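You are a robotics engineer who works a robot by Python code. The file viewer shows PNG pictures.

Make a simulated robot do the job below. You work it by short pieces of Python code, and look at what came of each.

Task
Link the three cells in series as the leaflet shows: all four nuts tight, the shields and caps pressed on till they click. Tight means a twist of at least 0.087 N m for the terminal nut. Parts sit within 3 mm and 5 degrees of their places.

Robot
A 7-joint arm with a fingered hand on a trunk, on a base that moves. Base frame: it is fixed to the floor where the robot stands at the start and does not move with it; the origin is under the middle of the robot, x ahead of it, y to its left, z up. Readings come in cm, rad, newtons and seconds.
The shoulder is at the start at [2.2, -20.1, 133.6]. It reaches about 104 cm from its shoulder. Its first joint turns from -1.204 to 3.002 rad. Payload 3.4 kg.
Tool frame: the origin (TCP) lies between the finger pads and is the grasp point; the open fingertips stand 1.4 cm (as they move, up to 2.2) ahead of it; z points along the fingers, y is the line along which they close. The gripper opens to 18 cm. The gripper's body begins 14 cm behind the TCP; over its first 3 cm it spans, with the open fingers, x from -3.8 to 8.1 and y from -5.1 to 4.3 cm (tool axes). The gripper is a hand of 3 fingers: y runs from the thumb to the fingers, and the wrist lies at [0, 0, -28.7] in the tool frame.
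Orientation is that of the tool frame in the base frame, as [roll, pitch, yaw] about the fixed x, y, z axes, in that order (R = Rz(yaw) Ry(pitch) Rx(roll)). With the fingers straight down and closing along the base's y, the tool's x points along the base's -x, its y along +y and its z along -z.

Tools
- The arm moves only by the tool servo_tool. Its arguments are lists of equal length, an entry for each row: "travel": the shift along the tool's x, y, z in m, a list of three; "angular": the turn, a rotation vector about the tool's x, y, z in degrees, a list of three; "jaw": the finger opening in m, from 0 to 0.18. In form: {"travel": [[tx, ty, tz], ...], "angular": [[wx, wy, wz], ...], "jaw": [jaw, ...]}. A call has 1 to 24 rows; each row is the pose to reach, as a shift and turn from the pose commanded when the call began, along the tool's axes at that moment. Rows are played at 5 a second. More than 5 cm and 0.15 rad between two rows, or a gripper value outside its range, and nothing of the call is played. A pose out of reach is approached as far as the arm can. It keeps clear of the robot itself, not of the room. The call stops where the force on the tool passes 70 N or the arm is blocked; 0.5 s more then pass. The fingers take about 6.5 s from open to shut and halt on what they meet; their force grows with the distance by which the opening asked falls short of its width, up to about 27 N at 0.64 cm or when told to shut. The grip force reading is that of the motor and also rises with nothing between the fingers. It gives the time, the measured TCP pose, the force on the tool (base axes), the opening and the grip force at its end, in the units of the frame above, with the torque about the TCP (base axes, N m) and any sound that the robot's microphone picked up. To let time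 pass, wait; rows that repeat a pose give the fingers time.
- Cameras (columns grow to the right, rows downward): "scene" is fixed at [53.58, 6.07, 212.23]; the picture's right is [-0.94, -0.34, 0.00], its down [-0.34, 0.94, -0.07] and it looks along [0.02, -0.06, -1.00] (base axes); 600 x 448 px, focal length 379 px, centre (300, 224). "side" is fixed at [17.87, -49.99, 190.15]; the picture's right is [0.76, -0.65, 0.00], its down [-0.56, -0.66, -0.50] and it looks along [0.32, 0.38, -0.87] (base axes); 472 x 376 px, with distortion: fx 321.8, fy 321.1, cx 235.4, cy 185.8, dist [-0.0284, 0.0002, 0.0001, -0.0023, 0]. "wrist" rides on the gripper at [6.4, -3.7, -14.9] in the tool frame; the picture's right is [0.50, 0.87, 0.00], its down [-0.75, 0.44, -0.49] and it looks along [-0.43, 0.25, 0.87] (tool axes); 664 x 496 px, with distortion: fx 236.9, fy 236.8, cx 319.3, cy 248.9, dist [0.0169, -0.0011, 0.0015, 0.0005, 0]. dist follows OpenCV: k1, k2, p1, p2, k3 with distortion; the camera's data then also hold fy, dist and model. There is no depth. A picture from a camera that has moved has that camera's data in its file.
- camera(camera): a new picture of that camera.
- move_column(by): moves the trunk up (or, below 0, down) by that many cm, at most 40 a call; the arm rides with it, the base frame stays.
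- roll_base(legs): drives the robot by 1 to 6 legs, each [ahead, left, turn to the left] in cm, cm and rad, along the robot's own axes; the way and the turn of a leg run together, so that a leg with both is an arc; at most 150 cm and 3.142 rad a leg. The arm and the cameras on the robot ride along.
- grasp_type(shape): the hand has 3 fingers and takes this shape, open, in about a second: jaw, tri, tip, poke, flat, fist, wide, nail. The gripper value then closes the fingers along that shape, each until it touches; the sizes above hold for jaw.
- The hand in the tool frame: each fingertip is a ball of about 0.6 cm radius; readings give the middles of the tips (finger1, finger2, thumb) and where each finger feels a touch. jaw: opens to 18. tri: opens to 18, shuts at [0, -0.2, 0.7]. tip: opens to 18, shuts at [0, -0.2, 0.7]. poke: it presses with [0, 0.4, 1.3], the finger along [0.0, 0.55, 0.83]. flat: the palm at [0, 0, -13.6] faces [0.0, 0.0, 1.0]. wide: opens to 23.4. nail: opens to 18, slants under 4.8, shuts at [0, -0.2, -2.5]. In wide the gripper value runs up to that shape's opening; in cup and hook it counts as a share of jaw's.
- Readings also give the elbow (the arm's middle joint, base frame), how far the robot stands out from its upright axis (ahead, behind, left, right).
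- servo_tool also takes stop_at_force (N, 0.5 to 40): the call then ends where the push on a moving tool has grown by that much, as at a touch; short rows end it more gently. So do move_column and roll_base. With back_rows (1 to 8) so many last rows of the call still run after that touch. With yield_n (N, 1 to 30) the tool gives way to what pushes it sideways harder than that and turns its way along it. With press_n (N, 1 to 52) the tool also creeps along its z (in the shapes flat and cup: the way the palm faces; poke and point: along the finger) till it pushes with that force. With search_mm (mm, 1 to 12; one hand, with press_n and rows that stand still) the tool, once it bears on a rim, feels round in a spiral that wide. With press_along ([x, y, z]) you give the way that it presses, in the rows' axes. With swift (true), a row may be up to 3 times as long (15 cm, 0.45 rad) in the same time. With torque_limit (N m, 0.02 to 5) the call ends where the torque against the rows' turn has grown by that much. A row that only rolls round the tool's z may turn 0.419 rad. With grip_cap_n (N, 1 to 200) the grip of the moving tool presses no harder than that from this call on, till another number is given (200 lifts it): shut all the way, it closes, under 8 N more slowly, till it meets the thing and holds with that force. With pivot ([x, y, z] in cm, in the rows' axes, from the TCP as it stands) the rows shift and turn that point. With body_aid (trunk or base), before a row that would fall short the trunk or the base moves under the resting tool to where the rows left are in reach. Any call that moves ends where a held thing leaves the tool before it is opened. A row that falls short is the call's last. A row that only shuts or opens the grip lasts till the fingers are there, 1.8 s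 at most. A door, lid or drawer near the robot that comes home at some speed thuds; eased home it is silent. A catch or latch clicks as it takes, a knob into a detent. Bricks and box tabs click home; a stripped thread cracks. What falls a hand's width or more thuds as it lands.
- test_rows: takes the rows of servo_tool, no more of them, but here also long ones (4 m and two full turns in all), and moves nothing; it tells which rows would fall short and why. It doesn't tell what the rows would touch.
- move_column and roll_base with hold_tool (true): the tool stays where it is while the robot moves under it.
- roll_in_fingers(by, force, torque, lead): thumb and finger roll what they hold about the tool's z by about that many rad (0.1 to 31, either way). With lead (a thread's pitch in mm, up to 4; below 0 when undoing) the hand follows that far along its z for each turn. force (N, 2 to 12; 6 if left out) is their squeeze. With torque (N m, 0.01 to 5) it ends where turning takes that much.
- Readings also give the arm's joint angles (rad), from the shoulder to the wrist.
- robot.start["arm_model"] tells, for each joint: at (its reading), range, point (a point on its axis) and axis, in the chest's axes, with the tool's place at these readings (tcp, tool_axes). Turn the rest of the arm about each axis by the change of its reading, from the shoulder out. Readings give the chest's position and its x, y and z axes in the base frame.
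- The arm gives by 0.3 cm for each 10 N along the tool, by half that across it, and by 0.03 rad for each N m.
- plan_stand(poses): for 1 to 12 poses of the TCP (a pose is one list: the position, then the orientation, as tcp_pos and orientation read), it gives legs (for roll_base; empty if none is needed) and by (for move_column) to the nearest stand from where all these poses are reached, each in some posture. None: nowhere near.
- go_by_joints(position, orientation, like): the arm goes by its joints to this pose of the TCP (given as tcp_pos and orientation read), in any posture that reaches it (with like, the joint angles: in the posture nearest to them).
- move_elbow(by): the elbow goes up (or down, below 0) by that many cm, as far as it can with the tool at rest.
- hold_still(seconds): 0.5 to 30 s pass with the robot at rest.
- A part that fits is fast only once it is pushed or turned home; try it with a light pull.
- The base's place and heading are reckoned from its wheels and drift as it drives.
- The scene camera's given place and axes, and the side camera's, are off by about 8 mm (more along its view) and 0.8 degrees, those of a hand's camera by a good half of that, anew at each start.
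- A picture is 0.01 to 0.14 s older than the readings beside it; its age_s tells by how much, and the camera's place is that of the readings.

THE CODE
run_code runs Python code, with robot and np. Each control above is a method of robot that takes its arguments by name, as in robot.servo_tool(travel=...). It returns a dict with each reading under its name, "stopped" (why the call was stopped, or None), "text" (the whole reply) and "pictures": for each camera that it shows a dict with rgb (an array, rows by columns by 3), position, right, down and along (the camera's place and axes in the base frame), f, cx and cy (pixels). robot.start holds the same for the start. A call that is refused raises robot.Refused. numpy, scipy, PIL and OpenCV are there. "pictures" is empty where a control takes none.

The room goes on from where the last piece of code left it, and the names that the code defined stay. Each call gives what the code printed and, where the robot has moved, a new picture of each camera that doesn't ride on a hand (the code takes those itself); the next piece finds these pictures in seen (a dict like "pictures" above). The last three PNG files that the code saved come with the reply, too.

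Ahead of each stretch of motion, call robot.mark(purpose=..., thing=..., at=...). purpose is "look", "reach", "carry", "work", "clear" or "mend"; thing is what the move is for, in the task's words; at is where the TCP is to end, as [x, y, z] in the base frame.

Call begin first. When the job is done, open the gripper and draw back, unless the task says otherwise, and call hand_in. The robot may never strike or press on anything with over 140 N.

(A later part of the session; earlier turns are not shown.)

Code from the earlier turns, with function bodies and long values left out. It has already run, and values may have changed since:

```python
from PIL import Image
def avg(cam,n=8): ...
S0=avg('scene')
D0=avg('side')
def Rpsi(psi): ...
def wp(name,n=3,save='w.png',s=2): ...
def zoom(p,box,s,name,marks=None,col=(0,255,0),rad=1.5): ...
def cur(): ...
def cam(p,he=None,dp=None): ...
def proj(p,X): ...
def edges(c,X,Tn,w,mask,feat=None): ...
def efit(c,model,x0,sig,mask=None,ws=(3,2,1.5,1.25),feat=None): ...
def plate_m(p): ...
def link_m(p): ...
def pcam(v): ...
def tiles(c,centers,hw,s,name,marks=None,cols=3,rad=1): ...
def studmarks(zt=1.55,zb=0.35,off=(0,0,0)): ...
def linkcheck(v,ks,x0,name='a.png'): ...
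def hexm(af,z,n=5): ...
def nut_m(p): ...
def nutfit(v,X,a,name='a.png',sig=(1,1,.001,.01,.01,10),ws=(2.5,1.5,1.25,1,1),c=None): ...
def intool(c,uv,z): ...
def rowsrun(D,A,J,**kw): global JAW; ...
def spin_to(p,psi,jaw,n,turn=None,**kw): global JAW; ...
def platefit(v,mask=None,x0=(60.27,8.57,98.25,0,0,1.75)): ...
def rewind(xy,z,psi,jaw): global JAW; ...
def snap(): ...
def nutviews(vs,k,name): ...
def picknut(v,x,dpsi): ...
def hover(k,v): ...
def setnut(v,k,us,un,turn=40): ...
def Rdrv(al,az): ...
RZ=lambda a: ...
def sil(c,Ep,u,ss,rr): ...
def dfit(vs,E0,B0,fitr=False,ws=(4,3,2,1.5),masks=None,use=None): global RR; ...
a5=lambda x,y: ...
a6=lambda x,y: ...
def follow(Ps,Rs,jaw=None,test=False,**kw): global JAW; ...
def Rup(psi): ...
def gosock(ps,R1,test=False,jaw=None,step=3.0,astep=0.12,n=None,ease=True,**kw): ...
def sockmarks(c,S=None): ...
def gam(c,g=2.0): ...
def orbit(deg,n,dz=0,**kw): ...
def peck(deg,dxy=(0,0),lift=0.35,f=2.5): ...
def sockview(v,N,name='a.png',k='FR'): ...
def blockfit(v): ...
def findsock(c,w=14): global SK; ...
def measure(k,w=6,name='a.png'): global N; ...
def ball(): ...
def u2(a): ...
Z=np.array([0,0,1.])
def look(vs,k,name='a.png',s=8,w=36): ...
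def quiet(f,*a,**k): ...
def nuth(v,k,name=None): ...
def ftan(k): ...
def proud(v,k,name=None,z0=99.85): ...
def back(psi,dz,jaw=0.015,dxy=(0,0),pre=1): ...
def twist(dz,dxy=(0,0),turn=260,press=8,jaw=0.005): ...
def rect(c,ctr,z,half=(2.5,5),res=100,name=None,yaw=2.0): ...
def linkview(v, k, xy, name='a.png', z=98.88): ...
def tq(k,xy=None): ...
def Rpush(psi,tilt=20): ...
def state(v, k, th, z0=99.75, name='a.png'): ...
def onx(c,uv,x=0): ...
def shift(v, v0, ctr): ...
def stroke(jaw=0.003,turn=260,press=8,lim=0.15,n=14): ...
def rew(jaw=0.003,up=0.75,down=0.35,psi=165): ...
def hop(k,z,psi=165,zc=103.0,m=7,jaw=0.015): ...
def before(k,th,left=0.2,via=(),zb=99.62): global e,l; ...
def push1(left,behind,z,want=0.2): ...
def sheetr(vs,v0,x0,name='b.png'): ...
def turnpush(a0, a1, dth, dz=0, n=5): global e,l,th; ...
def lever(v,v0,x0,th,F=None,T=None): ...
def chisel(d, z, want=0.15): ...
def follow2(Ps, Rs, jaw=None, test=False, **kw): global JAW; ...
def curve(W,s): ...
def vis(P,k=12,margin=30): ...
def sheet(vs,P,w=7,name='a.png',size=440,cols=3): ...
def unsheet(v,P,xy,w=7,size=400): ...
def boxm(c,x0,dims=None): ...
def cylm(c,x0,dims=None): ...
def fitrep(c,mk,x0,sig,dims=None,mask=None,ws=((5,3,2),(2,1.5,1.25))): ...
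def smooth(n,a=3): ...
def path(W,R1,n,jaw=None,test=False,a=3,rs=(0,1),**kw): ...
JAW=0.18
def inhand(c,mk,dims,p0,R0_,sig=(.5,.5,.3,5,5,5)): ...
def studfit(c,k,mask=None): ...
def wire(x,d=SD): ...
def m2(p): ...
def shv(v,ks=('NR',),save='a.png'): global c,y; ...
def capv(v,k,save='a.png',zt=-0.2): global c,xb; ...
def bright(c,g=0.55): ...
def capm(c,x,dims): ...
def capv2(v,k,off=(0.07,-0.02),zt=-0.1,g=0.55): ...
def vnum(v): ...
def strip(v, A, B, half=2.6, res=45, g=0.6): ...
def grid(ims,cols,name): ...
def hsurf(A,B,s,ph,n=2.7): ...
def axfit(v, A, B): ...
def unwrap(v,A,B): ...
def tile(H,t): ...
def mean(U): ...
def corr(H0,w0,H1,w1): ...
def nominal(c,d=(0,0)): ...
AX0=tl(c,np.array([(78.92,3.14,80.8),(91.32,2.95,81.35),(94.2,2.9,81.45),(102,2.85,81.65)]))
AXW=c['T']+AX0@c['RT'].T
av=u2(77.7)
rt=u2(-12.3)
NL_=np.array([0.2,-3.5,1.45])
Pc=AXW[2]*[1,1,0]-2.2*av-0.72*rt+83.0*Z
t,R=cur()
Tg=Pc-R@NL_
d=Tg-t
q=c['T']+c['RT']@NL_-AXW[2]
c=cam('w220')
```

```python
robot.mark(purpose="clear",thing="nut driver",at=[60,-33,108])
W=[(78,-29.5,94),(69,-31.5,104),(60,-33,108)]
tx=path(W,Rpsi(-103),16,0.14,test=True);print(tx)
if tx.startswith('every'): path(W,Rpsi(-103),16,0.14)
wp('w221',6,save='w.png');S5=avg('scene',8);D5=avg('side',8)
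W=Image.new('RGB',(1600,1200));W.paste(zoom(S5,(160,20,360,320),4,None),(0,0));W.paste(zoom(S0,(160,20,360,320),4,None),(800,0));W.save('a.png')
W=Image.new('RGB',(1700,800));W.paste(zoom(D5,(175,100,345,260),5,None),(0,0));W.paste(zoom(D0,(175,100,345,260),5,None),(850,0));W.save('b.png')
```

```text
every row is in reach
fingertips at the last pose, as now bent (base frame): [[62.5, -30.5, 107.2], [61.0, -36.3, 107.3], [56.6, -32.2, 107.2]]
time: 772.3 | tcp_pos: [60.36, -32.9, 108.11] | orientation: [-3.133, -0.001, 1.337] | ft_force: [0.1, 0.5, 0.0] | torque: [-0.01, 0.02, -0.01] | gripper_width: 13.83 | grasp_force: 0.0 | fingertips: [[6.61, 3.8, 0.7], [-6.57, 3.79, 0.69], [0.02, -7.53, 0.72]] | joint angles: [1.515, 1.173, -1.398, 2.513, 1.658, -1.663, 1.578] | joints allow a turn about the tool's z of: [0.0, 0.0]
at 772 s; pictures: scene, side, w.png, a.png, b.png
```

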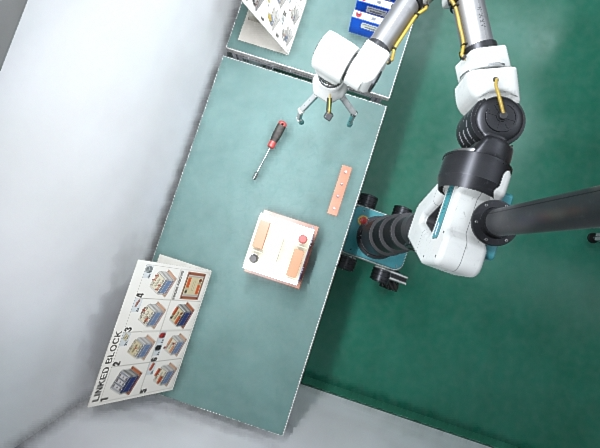

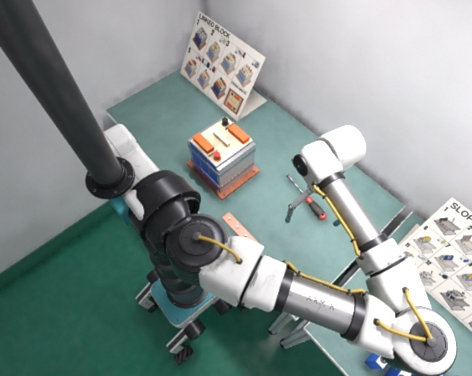

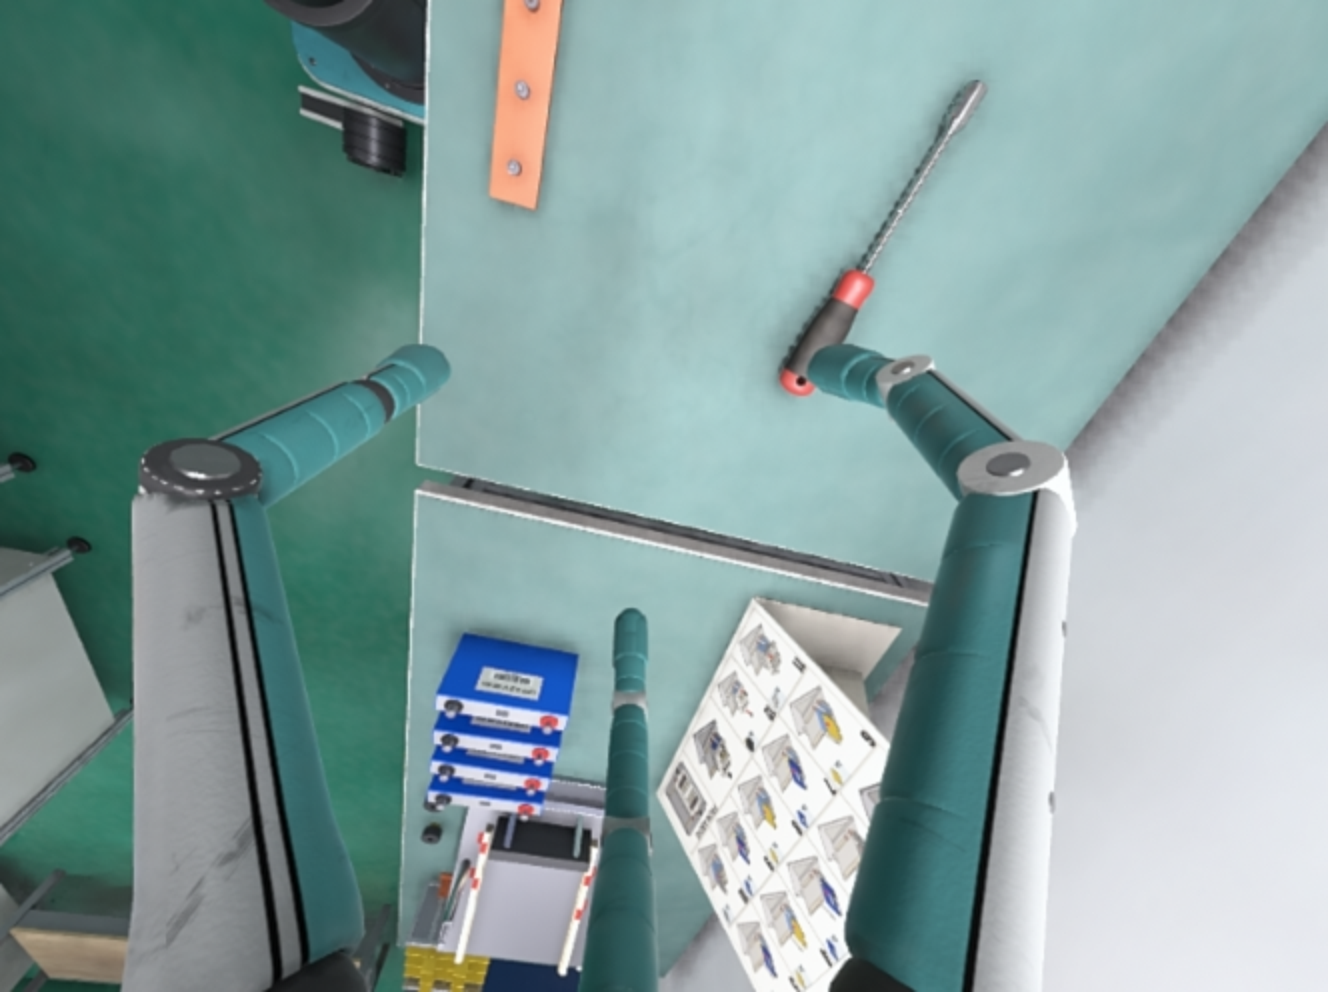

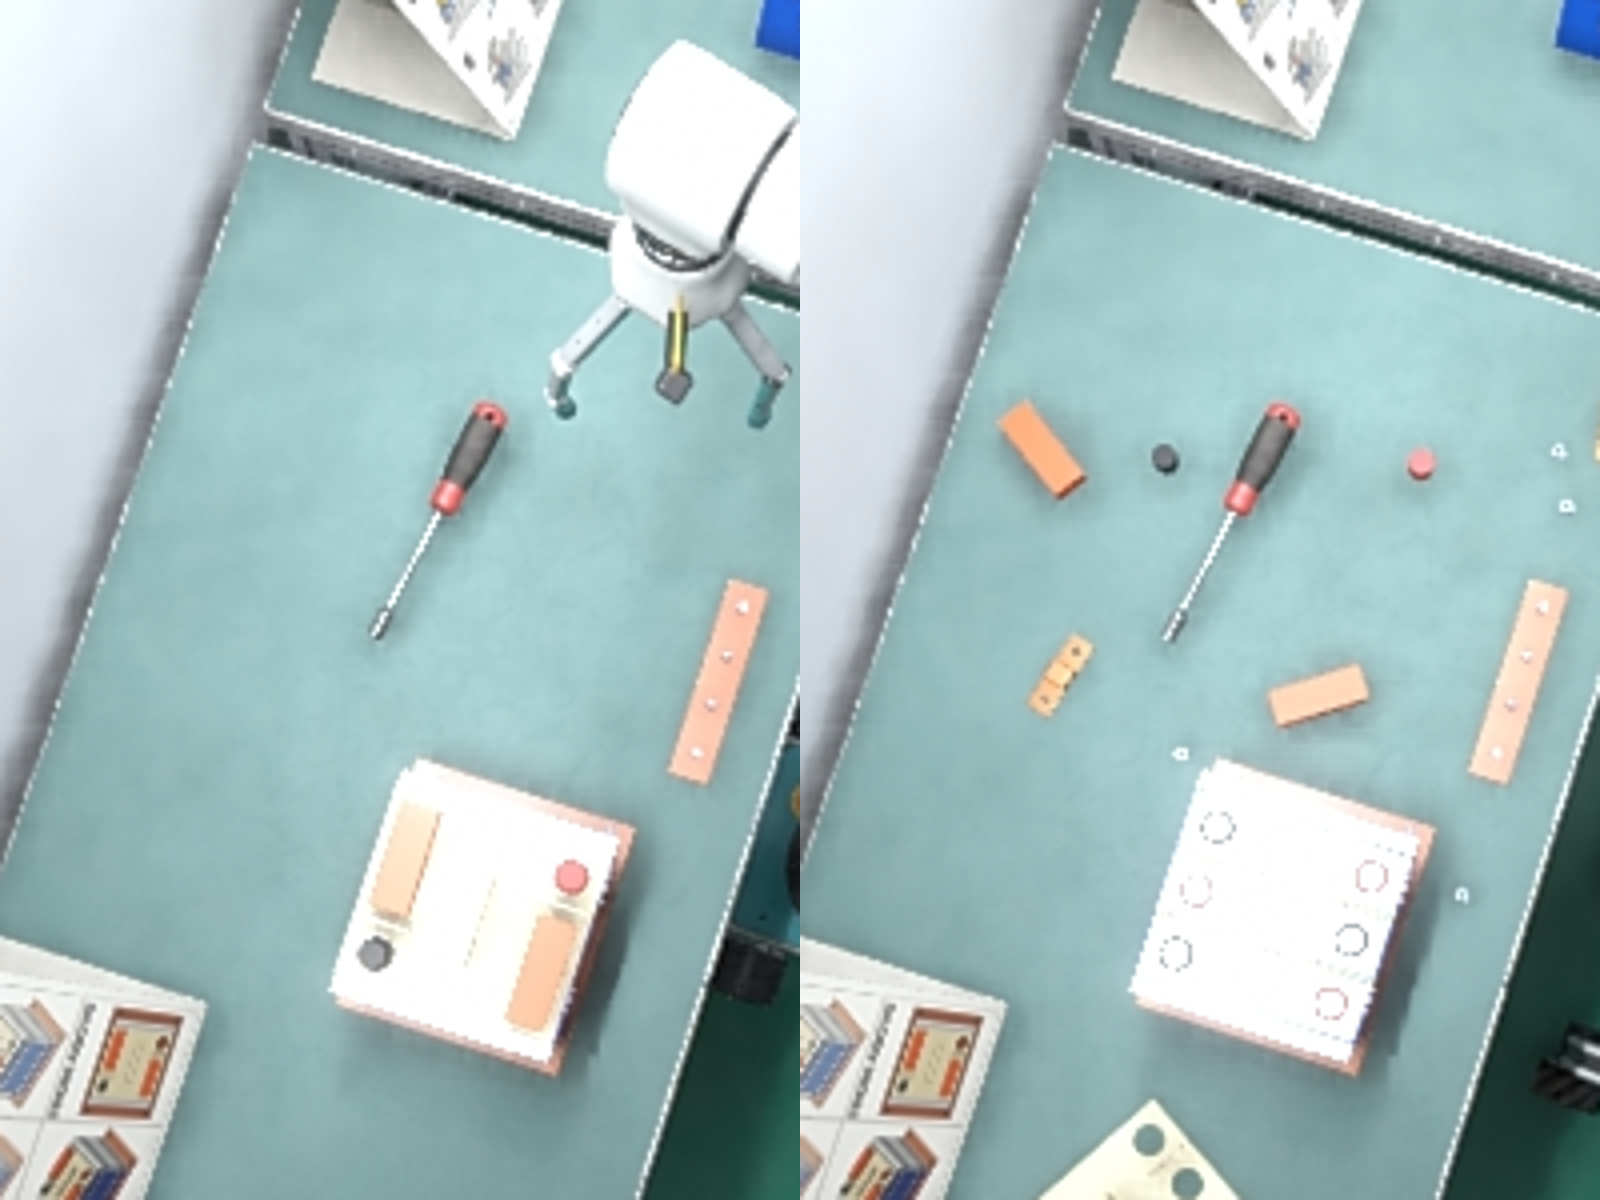

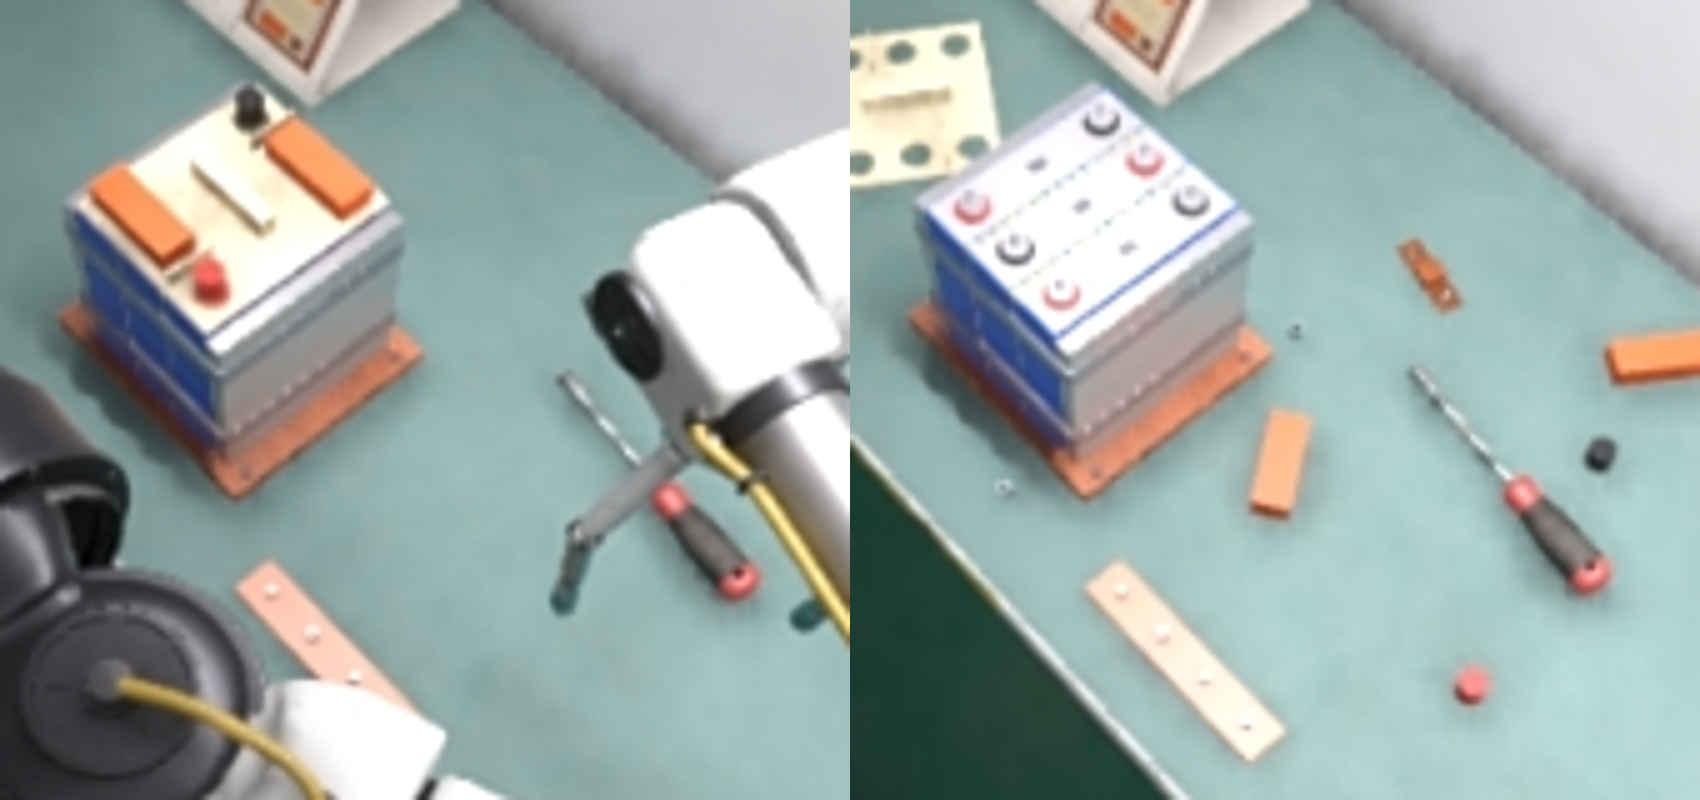

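Request:
hand_in()

```text
Handed in.
```

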